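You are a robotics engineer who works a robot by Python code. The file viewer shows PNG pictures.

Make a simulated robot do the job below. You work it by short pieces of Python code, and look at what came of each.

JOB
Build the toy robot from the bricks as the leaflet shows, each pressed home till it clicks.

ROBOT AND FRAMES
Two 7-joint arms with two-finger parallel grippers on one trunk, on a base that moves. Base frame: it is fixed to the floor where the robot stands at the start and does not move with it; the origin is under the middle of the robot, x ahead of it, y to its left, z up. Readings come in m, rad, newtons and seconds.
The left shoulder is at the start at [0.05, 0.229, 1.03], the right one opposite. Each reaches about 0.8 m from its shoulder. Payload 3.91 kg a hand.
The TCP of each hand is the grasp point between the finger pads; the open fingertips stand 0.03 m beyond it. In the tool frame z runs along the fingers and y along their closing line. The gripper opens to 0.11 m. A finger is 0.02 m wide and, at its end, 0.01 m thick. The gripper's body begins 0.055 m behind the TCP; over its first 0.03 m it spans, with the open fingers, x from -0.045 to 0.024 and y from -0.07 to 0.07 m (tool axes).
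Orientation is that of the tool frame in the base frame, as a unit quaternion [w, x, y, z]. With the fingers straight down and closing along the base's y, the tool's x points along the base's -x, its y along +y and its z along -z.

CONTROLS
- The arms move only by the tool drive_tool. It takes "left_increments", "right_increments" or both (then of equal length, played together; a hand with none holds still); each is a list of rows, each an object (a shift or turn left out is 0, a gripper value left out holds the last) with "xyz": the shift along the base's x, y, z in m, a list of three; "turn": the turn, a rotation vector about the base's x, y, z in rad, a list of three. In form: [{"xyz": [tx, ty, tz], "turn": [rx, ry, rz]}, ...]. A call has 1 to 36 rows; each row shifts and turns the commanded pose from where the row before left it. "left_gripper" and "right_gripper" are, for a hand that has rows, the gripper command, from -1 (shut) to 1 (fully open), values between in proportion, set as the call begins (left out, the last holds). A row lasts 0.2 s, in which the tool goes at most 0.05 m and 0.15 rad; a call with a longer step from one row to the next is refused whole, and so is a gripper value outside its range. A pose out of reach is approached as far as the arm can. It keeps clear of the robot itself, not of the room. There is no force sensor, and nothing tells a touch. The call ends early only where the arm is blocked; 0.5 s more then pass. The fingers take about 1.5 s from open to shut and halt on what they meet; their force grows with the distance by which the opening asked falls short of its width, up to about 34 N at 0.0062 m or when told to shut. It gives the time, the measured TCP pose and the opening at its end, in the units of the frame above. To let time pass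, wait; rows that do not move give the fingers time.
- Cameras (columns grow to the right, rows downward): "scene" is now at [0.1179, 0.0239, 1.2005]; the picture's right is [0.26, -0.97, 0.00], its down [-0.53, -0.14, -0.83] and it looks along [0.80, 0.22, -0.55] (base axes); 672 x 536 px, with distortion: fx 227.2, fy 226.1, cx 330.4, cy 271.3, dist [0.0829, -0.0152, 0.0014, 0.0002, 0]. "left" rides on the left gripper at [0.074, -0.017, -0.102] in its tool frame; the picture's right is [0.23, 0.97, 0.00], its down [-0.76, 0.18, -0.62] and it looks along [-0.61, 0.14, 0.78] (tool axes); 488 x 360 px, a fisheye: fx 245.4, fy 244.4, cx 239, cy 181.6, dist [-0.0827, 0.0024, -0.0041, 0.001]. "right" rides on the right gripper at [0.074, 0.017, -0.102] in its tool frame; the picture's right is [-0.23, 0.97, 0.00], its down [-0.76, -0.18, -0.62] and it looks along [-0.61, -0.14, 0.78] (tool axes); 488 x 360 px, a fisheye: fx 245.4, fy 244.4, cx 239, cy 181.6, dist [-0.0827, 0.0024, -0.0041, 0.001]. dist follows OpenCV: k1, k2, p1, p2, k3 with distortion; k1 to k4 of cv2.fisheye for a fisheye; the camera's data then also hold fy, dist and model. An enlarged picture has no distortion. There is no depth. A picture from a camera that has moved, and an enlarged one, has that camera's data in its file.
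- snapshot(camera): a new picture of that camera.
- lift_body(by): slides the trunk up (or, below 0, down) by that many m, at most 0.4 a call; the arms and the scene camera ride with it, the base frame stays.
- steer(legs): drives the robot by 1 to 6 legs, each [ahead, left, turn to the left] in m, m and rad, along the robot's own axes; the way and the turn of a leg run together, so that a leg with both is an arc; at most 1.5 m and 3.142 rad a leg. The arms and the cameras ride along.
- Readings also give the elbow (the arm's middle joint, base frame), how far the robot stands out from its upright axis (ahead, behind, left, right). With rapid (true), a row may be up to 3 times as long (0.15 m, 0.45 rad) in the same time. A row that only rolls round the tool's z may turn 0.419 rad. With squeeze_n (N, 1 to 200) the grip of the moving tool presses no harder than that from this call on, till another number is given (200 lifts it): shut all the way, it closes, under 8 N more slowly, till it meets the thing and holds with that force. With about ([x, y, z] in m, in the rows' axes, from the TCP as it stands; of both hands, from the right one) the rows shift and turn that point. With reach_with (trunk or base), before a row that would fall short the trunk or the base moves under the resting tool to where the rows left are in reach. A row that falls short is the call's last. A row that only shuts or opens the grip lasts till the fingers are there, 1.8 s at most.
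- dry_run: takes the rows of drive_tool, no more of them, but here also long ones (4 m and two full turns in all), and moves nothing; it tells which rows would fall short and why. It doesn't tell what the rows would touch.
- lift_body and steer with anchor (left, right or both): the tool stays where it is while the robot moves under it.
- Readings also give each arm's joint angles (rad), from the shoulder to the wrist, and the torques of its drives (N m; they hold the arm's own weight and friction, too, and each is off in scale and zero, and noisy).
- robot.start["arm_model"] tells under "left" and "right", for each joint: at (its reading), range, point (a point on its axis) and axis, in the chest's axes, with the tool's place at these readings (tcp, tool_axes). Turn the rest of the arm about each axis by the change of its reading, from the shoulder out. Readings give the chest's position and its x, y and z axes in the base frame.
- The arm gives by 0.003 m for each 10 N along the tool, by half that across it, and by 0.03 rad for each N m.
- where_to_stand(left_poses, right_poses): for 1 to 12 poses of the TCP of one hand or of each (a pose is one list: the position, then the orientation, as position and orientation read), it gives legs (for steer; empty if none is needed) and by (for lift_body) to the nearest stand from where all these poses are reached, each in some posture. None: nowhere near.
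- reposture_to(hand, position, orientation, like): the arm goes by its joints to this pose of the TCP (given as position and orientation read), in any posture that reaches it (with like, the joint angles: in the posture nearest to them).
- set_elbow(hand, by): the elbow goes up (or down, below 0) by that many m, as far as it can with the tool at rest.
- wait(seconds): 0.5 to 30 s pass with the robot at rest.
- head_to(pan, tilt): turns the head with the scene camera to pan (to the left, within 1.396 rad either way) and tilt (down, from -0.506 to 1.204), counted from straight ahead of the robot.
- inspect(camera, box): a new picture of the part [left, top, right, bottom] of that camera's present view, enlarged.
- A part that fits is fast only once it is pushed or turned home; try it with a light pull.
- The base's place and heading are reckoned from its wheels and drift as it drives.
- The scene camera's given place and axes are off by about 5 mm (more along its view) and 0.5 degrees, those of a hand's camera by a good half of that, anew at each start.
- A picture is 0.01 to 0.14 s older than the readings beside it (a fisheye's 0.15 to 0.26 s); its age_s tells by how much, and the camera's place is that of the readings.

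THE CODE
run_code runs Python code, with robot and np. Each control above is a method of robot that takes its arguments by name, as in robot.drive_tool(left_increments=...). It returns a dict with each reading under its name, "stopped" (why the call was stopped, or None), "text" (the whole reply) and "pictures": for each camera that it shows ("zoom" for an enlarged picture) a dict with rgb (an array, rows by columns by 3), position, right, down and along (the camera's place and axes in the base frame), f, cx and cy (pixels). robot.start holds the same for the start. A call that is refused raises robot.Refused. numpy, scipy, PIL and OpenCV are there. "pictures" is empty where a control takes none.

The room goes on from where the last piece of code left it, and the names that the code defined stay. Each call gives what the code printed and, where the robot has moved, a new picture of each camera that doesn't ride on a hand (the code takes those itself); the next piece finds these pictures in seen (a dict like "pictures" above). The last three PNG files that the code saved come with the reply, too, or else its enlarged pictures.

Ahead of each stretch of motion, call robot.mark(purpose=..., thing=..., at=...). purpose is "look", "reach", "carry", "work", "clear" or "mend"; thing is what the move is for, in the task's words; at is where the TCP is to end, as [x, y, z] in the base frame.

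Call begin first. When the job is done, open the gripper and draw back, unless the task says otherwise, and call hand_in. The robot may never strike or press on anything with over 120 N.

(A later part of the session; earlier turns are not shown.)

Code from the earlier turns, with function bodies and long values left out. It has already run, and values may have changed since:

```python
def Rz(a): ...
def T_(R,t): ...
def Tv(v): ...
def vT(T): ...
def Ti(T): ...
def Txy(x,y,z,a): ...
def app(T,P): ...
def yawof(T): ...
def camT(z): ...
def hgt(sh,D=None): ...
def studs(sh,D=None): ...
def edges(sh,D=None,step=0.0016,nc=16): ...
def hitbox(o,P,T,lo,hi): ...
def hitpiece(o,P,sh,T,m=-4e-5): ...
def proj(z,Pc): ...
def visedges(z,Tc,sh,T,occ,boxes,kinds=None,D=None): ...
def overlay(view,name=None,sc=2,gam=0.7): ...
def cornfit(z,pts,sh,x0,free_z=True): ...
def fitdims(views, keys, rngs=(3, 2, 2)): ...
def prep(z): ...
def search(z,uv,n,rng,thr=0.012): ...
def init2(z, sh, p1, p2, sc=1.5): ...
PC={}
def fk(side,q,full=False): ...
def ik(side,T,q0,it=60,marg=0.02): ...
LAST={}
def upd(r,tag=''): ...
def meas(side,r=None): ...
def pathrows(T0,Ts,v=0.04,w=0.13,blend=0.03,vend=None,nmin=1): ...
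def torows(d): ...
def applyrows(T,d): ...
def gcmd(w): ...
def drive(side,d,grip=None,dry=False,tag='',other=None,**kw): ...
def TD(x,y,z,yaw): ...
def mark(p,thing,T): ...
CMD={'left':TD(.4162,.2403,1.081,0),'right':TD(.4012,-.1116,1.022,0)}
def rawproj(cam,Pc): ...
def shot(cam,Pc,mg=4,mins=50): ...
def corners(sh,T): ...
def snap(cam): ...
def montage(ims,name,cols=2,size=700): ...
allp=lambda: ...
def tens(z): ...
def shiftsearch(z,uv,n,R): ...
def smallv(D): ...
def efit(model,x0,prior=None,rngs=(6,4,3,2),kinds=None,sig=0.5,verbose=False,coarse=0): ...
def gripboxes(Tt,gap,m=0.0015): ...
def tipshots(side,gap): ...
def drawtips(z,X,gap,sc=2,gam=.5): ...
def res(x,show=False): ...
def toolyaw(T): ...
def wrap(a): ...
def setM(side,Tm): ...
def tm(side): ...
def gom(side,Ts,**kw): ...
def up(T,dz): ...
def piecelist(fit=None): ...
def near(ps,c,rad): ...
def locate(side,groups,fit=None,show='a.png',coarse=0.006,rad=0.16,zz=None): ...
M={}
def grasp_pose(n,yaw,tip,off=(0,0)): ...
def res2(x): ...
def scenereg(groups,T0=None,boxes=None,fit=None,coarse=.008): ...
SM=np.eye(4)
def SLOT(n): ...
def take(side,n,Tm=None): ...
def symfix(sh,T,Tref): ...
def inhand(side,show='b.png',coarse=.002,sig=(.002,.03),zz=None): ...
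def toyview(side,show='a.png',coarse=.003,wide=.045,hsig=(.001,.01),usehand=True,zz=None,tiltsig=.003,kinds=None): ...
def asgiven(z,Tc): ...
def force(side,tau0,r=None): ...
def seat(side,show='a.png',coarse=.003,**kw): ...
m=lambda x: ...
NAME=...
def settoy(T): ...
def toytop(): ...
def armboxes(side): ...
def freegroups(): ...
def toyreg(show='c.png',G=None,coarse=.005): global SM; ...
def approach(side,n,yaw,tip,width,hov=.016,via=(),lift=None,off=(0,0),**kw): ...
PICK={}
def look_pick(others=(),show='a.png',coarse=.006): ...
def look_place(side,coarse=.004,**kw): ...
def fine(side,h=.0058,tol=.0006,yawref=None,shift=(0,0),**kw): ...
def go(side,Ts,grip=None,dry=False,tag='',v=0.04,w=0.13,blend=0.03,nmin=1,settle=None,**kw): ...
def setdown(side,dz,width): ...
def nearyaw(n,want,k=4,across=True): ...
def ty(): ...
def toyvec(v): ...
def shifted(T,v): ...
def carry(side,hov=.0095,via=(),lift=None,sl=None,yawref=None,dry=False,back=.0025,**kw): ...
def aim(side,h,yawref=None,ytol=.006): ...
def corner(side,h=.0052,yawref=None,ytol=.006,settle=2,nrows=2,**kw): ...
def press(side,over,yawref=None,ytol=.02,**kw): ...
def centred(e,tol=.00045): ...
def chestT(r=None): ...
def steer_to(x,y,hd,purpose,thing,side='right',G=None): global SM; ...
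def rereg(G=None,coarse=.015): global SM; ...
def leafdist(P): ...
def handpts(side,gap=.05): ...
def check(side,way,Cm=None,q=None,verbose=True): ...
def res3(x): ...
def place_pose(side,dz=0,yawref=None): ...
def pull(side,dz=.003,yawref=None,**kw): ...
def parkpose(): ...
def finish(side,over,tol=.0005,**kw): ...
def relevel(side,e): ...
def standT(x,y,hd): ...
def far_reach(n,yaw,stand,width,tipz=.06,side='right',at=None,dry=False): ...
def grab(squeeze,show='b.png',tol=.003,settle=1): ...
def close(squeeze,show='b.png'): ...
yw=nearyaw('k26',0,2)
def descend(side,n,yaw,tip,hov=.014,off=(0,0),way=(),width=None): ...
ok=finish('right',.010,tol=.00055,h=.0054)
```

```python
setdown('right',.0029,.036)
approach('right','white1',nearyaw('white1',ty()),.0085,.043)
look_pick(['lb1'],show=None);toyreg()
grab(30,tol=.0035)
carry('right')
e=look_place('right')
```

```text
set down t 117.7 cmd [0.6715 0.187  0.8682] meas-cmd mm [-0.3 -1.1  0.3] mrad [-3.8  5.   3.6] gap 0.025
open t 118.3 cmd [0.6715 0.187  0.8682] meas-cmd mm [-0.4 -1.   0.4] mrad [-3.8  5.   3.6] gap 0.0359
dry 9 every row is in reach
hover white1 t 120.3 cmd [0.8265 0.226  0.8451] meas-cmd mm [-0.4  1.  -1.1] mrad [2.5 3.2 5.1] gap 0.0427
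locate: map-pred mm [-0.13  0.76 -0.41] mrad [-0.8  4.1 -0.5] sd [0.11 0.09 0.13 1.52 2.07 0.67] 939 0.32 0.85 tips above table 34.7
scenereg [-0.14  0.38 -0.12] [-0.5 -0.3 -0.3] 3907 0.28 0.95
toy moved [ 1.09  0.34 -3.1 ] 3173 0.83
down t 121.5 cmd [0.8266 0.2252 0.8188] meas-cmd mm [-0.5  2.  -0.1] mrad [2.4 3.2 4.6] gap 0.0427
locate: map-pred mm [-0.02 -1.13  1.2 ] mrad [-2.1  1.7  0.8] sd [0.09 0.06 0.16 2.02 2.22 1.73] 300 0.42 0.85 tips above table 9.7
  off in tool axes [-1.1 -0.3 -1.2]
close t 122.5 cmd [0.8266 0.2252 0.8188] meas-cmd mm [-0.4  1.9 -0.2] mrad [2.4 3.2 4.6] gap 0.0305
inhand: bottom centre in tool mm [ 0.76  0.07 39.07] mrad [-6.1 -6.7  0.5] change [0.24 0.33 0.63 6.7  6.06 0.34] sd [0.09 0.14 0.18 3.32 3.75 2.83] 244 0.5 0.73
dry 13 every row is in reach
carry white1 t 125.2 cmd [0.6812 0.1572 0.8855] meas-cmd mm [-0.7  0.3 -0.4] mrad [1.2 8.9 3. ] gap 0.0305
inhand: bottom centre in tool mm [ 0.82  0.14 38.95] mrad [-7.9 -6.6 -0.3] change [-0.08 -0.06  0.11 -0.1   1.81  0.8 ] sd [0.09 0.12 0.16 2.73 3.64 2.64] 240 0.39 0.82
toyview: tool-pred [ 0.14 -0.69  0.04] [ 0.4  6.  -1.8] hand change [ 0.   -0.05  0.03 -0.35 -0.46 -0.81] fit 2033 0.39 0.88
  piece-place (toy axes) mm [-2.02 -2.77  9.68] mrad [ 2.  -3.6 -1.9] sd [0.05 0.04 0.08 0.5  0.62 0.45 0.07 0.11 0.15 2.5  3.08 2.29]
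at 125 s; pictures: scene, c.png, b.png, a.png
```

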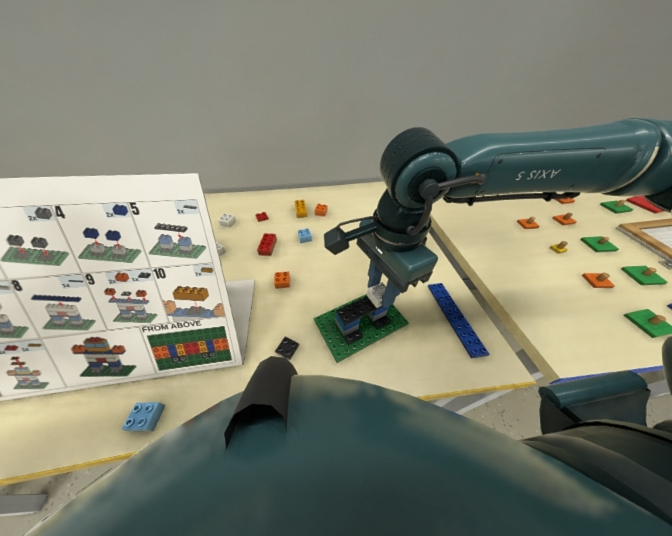

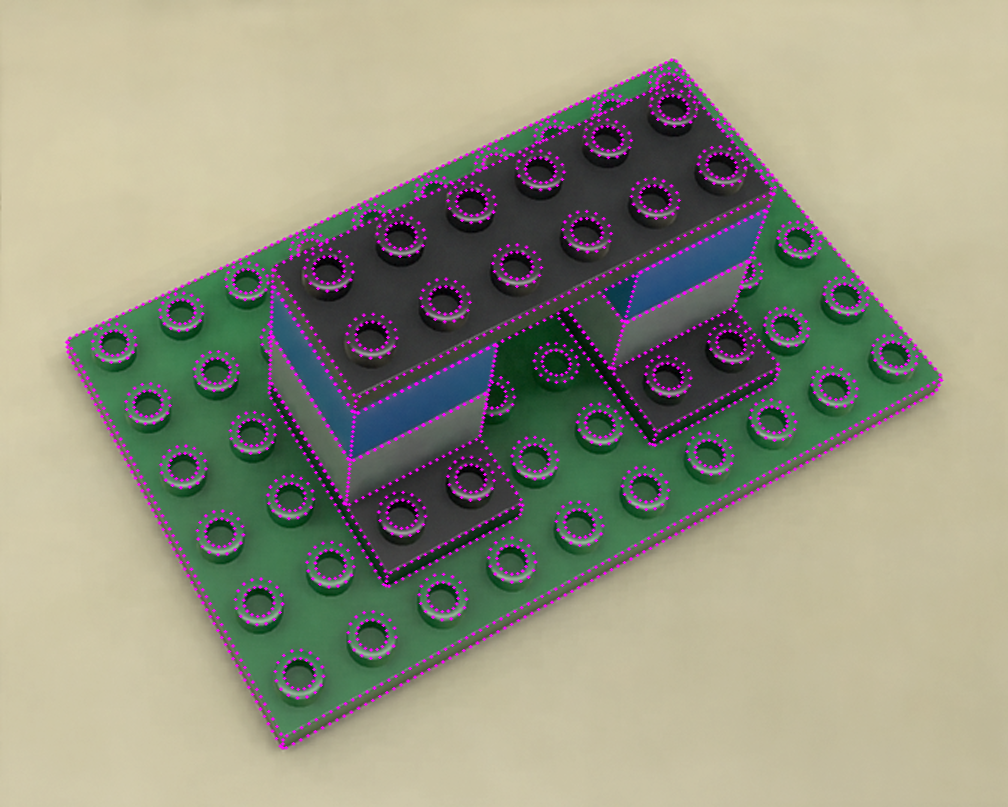

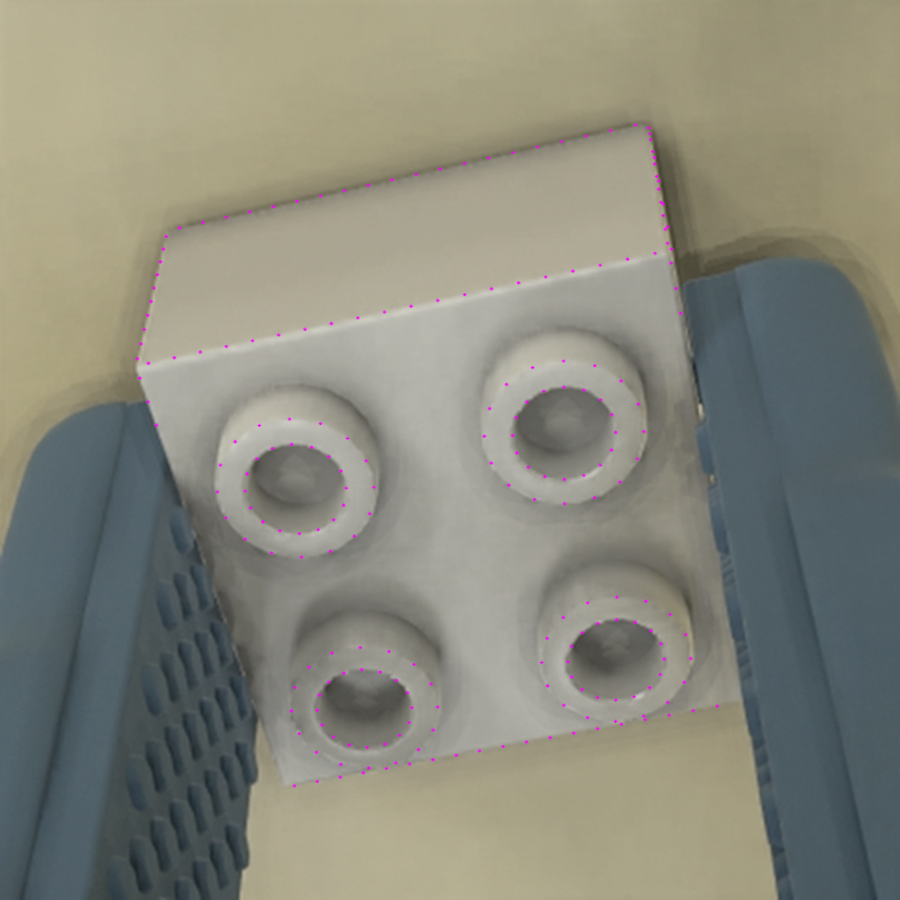

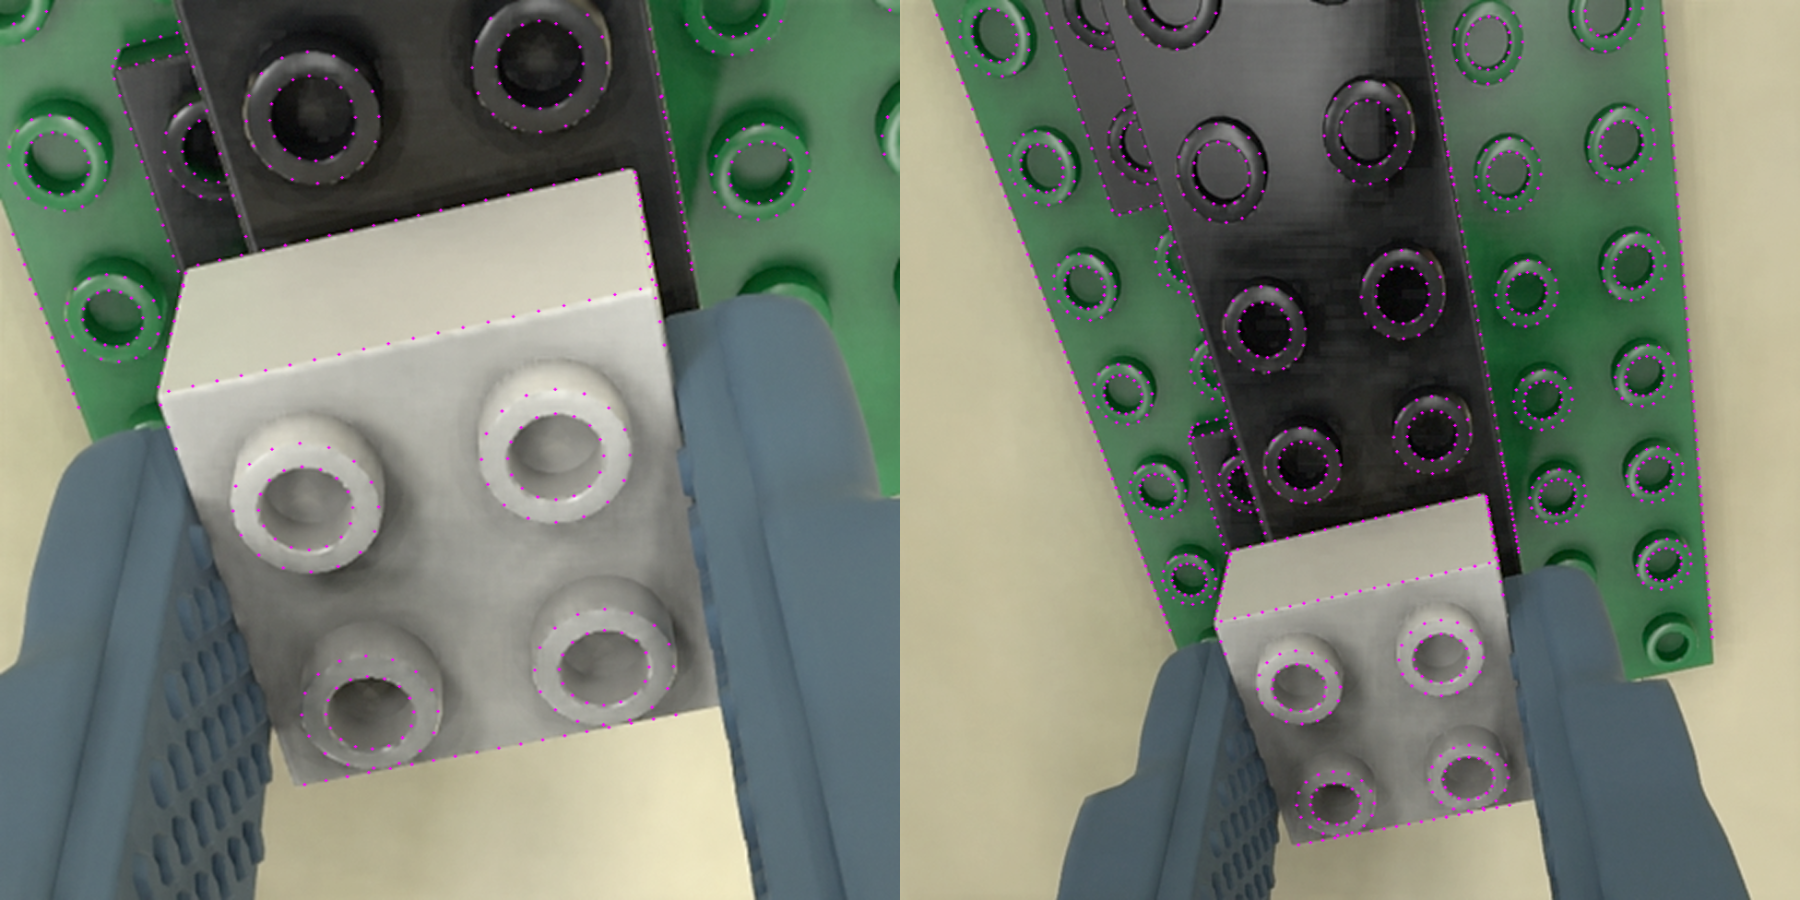

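```python
BIAS=np.array([.00005,0,0])
ok=finish('right',.006,tol=.0006,h=.0053);print(ok)
```

```text
slant t 126.1 cmd [0.6843 0.1564 0.8812] meas-cmd mm [ 0.2 -0.1 -1.5] mrad [1.2 8.9 3. ] gap 0.0305
toyview: tool-pred [ 0.08  0.59 -0.39] [-0.1  6.9  1.4] hand change [ 0.08  0.06 -0.11  0.56 -1.97 -0.62] fit 2317 0.45 0.85
  piece-place (toy axes) mm [-0.49 -0.04  4.8 ] mrad [-1.  -4.3 -1.1] sd [0.05 0.04 0.08 0.49 0.6  0.45 0.07 0.1  0.14 2.43 3.08 2.27]
  centred [-0.54 -0.04]
press t 127.4 cmd [0.6843 0.1559 0.8704] meas-cmd mm [-0.2  0.3  5.9] mrad [2.2 3.3 3. ] gap 0.0305
  force (13.2, array([-1.5, -1.7, 14.8]))
toyview: tool-pred [ 0.27  0.08 -1.11] [ 0.4  3.5 -2.4] hand change [-0.03 -0.04 -0.05 -1.    2.58  0.62] fit 2235 0.42 0.87
  piece-place (toy axes) mm [-0.07  0.19  0.34] mrad [ 4.9 -4.1 -1.8] sd [0.04 0.04 0.08 0.48 0.58 0.44 0.08 0.11 0.15 2.54 3.2  2.24]
pull t 128.3 cmd [0.6843 0.1559 0.8794] meas-cmd mm [-0.4  0.6 -0.4] mrad [-0.5 10.   5.8] gap 0.0305
  force (-1.3, array([ 0.2, -0. , -1.4])) hand rose mm 2.7
toyview: tool-pred [ 0.27  0.14 -1.11] [-0.   3.5 -1.8] hand change [-0.02  0.   -0.   -0.06  0.39  0.2 ] fit 2234 0.41 0.87
  piece-place (toy axes) mm [-0.07  0.19  0.39] mrad [ 5.2 -4.4 -1.7] sd [0.04 0.04 0.08 0.48 0.58 0.44 0.08 0.11 0.15 2.52 3.21 2.29]
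True
at 128 s; pictures: scene, a.png, b.png
```

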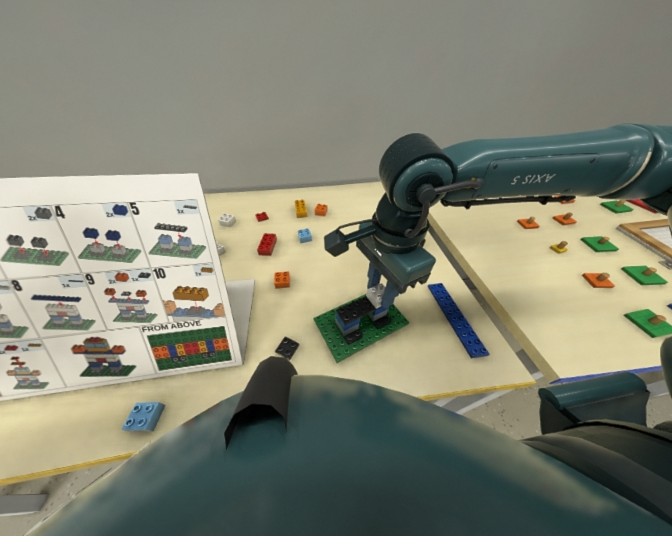

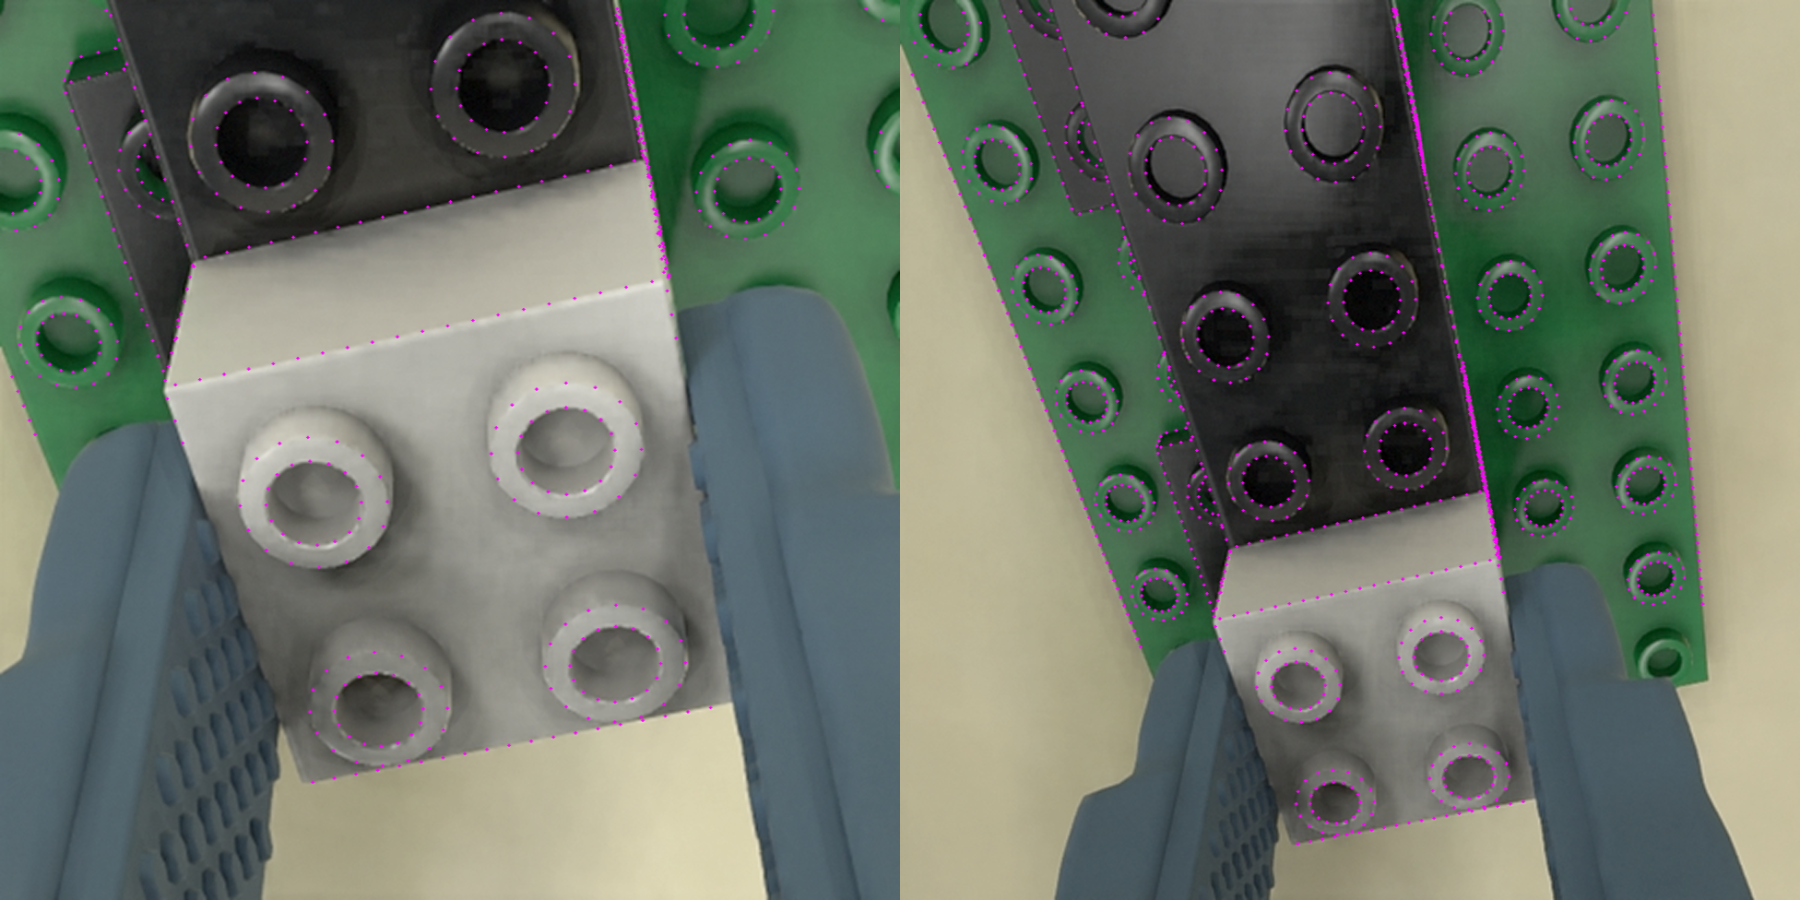

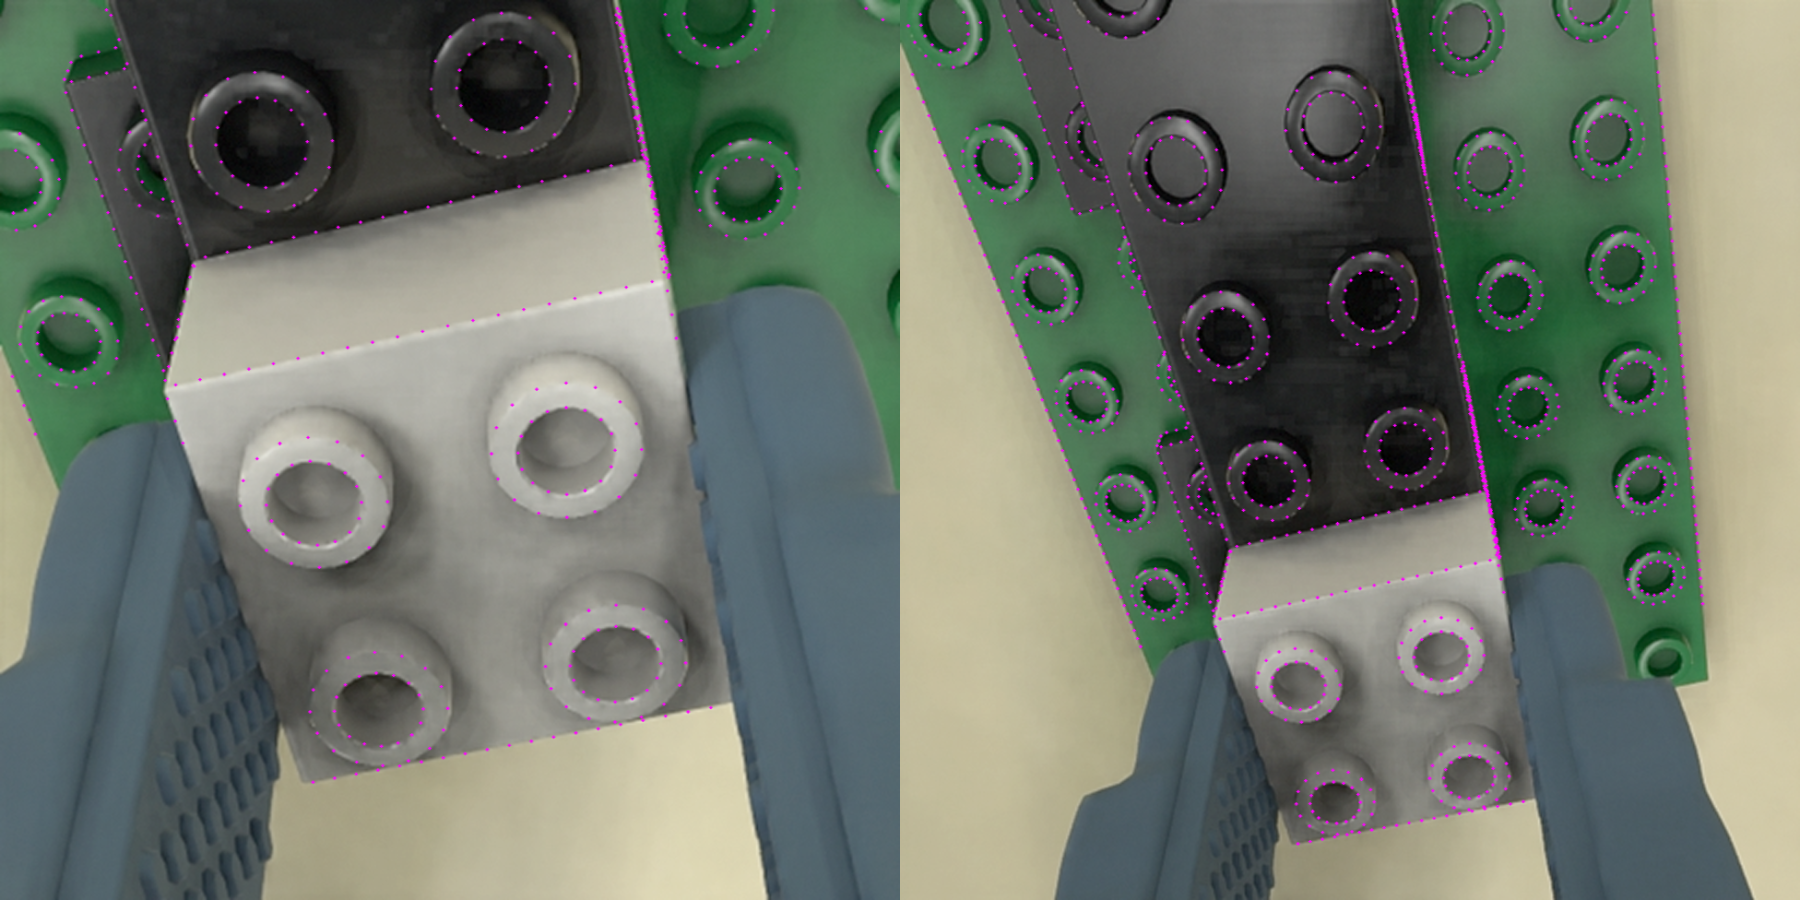

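```python
setdown('right',.0029,.040)
relevel('right',(0,.004))
approach('right','red',nearyaw('red',ty()),.0085,.043)
look_pick(['ypl'],show=None);toyreg()
grab(30,tol=.0035)
carry('right',sl=(1.4,1.))
e=look_place('right')
```

```text
set down t 128.8 cmd [0.6843 0.1559 0.8765] meas-cmd mm [ 1.7 -0.2 -0. ] mrad [-0.5 10.   5.8] gap 0.0305
open t 129.4 cmd [0.6843 0.1559 0.8765] meas-cmd mm [0.1 0.3 0.7] mrad [-0.5 10.   3. ] gap 0.0405
dry 13 every row is in reach
hover red t 132.1 cmd [0.9754 0.0188 0.8453] meas-cmd mm [-0.8 -0.8 -0.3] mrad [-0.  -0.   7.7] gap 0.0434
locate: map-pred mm [-1.72 -0.98  0.11] mrad [0.4 0.7 3.9] sd [0.11 0.08 0.12 1.74 1.7  0.81] 1044 0.24 0.93 tips above table 35.3
scenereg [ 0.12 -0.09  0.08] [0.2 0.2 0.1] 4546 0.29 0.95
toy moved [-0.14 -0.02  1.07] 3197 0.84
down t 133.2 cmd [0.9771 0.0198 0.8185] meas-cmd mm [-0.2  0.9 -0.9] mrad [-0.  -0.  11.6] gap 0.0434
locate: map-pred mm [ 0.5  -0.26  1.77] mrad [2.  1.2 1.4] sd [0.08 0.05 0.14 2.01 1.96 1.6 ] 309 0.24 0.9 tips above table 10.3
  off in tool axes [-0.5  0.2 -1.8]
close t 134.2 cmd [0.9771 0.0198 0.8185] meas-cmd mm [-0.3  0.7 -1. ] mrad [-0.  -0.  11.6] gap 0.0305
inhand: bottom centre in tool mm [-0.11  0.03 38.7 ] mrad [-3.3 -4.7 -3.8] change [-0.24  0.63  1.57  4.69  3.3   5.25] sd [0.09 0.11 0.15 2.32 3.88 2.39] 248 0.21 0.87
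dry 18 every row is in reach
carry red t 137.9 cmd [0.6705 0.1918 0.8852] meas-cmd mm [ 1.7  0.2 -1.1] mrad [-0.  -0.   6.7] gap 0.0305
inhand: bottom centre in tool mm [-0.06  0.1  38.66] mrad [-7.3 -4.8 -4.3] change [-0.07 -0.05  0.04  0.16  3.96  0.51] sd [0.09 0.11 0.15 2.47 3.7  2.5 ] 246 0.35 0.85
toyview: tool-pred [ 2.6   4.04 -0.9 ] [-1.1 -1.7 -1.4] hand change [ 0.03 -0.02 -0.12 -0.27  0.03 -0.35] fit 2676 0.37 0.88
  piece-place (toy axes) mm [-6.25  1.54  8.52] mrad [ 8.4 -6.3 -1.2] sd [0.05 0.04 0.06 0.45 0.56 0.41 0.07 0.1  0.14 2.31 3.08 2.22]
at 138 s; pictures: scene, c.png, b.png, a.png
```

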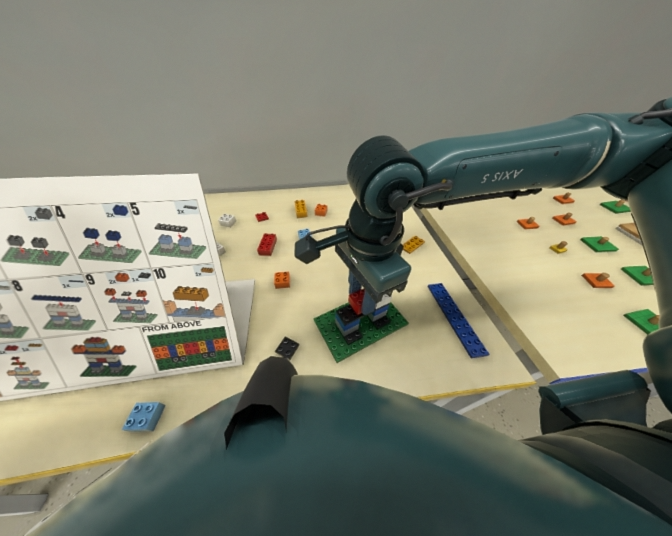

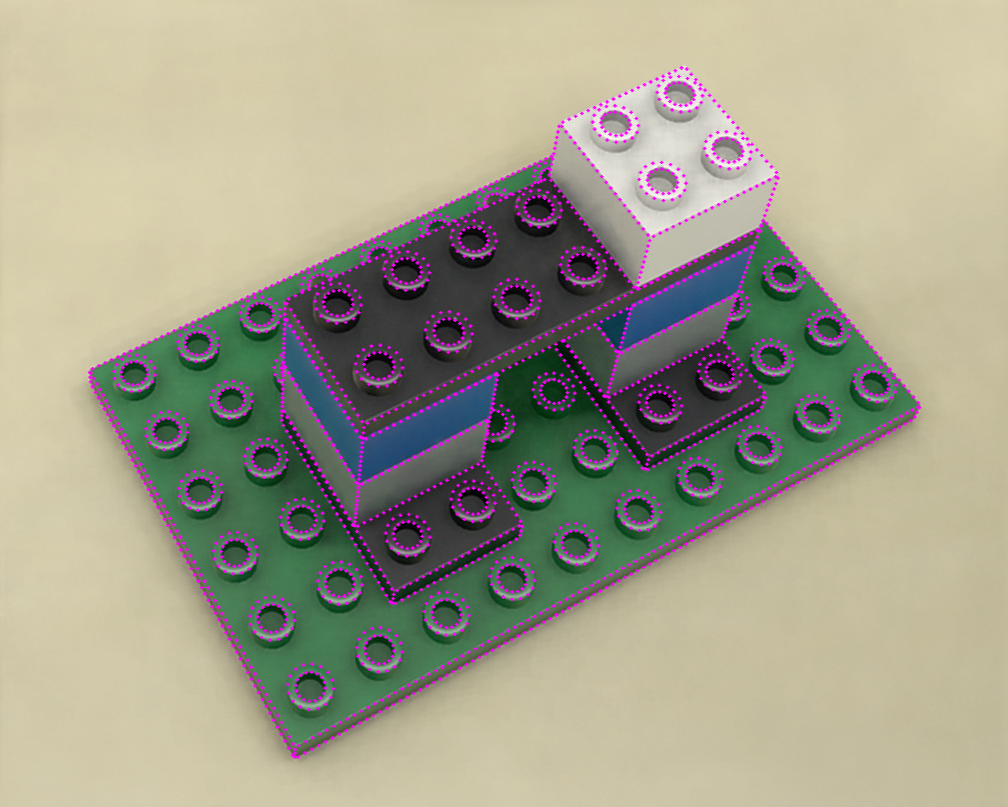

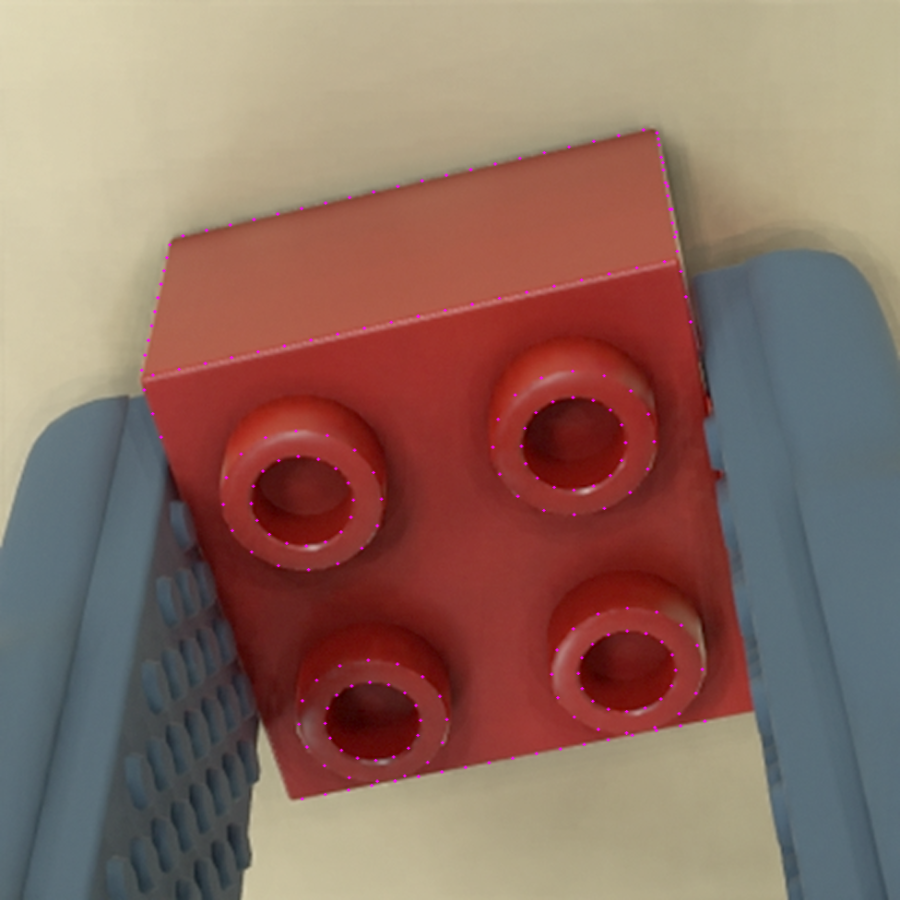

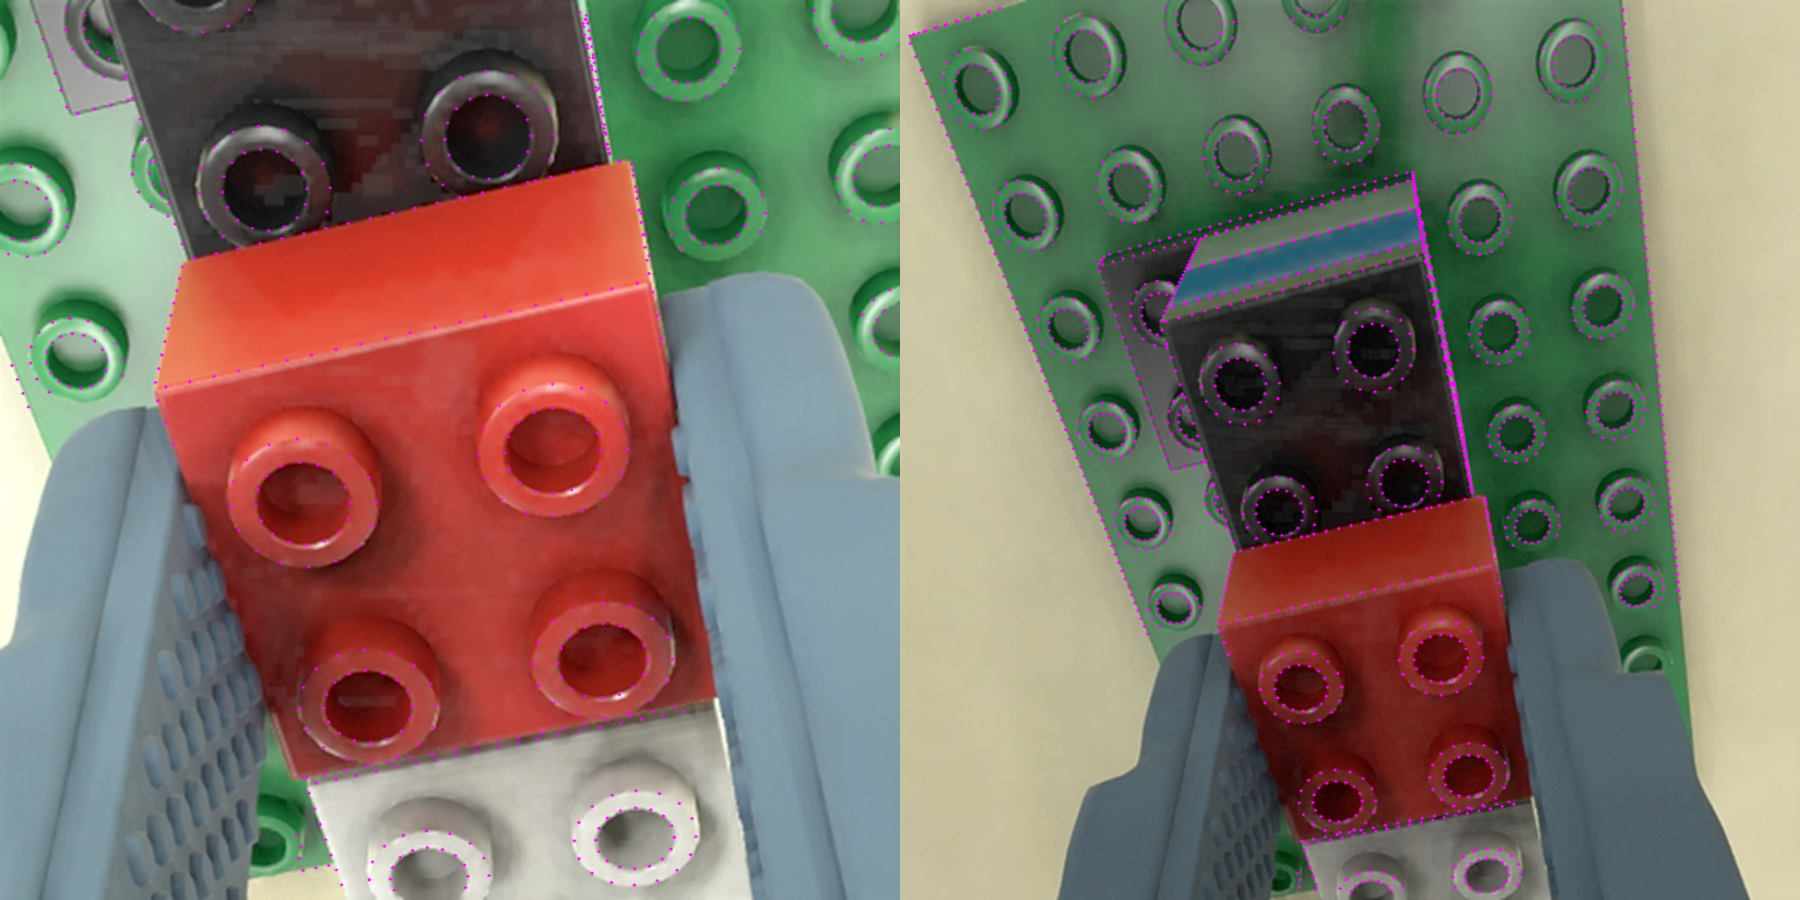

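```python
def setM(side,Tm):
    R=Rz(-yawof(SM)-.002);CMD[side][:3,:3]=Rz(wrap(toolyaw(T_(R@Tm[:3,:3],[0,0,0]))-toolyaw(CMD[side])))@CMD[side][:3,:3]
    M[side]=T_(R,CMD[side][:3,3]-R@Tm[:3,3])
def seat(side,show='a.png',coarse=.003,**kw):
    Mk=M[side].copy();Ck=CMD[side].copy();Tg=place_pose(side,.0015);setM(side,Tg)
    out=toyview(side,show=show,coarse=coarse,**kw);M[side]=Mk;CMD[side]=Ck;return out
for s_ in('right','left'): setM(s_,tm(s_))
print(vT(M['right']),yawof(SM))
ok=finish('right',.006,tol=.0006,h=.0053);print(ok)
```

```text
[-0.0053 -0.001   0.0052  0.      0.     -0.0065] 0.00453191072196792
slant t 138.8 cmd [0.6715 0.1853 0.882 ] meas-cmd mm [1.  0.9 0.1] mrad [-0.  -0.   0.6] gap 0.0305
toyview: tool-pred [ 0.27 -0.44  0.52] [-0.8 -1.2  0.7] hand change [-0.06 -0.05  0.16  0.9   1.12  0.39] fit 2501 0.36 0.89
  piece-place (toy axes) mm [0.56 0.17 5.99] mrad [ 9.2 -6.7 -0.2] sd [0.05 0.03 0.07 0.44 0.55 0.42 0.08 0.1  0.14 2.3  3.42 2.25]
  centred [0.51 0.17]
press t 140.1 cmd [0.6712 0.1857 0.87  ] meas-cmd mm [0.5 0.9 5.4] mrad [-1.7 -6.1  1.6] gap 0.0305
  force (14.4, array([ 0.7, -2.2, 14.9]))
toyview: tool-pred [-0.02 -0.05 -1.33] [-0.4 -7.   0.6] hand change [-0.01 -0.    0.1   0.82 -1.13 -0.05] fit 2474 0.36 0.87
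  piece-place (toy axes) mm [0.15 0.21 0.27] mrad [13.6 -9.4  0.5] sd [0.04 0.03 0.06 0.45 0.54 0.43 0.08 0.1  0.14 2.32 3.12 2.24]
pull t 141.0 cmd [0.6712 0.1857 0.8789] meas-cmd mm [-0.5  0.  -1.9] mrad [1.1 1.7 1.6] gap 0.0305
  force (-1.3, array([-0.2, -0. , -1.2])) hand rose mm 1.6
toyview: tool-pred [ 0.07  0.01 -1.17] [-1.  -5.4  0.8] hand change [ 0.06  0.06 -0.25 -0.74  0.24 -0.04] fit 2491 0.34 0.89
  piece-place (toy axes) mm [0.19 0.19 0.08] mrad [12.2 -8.5  0.8] sd [0.04 0.03 0.06 0.44 0.55 0.43 0.08 0.1  0.15 2.37 3.26 2.26]
True
at 141 s; pictures: scene, a.png, b.png
```

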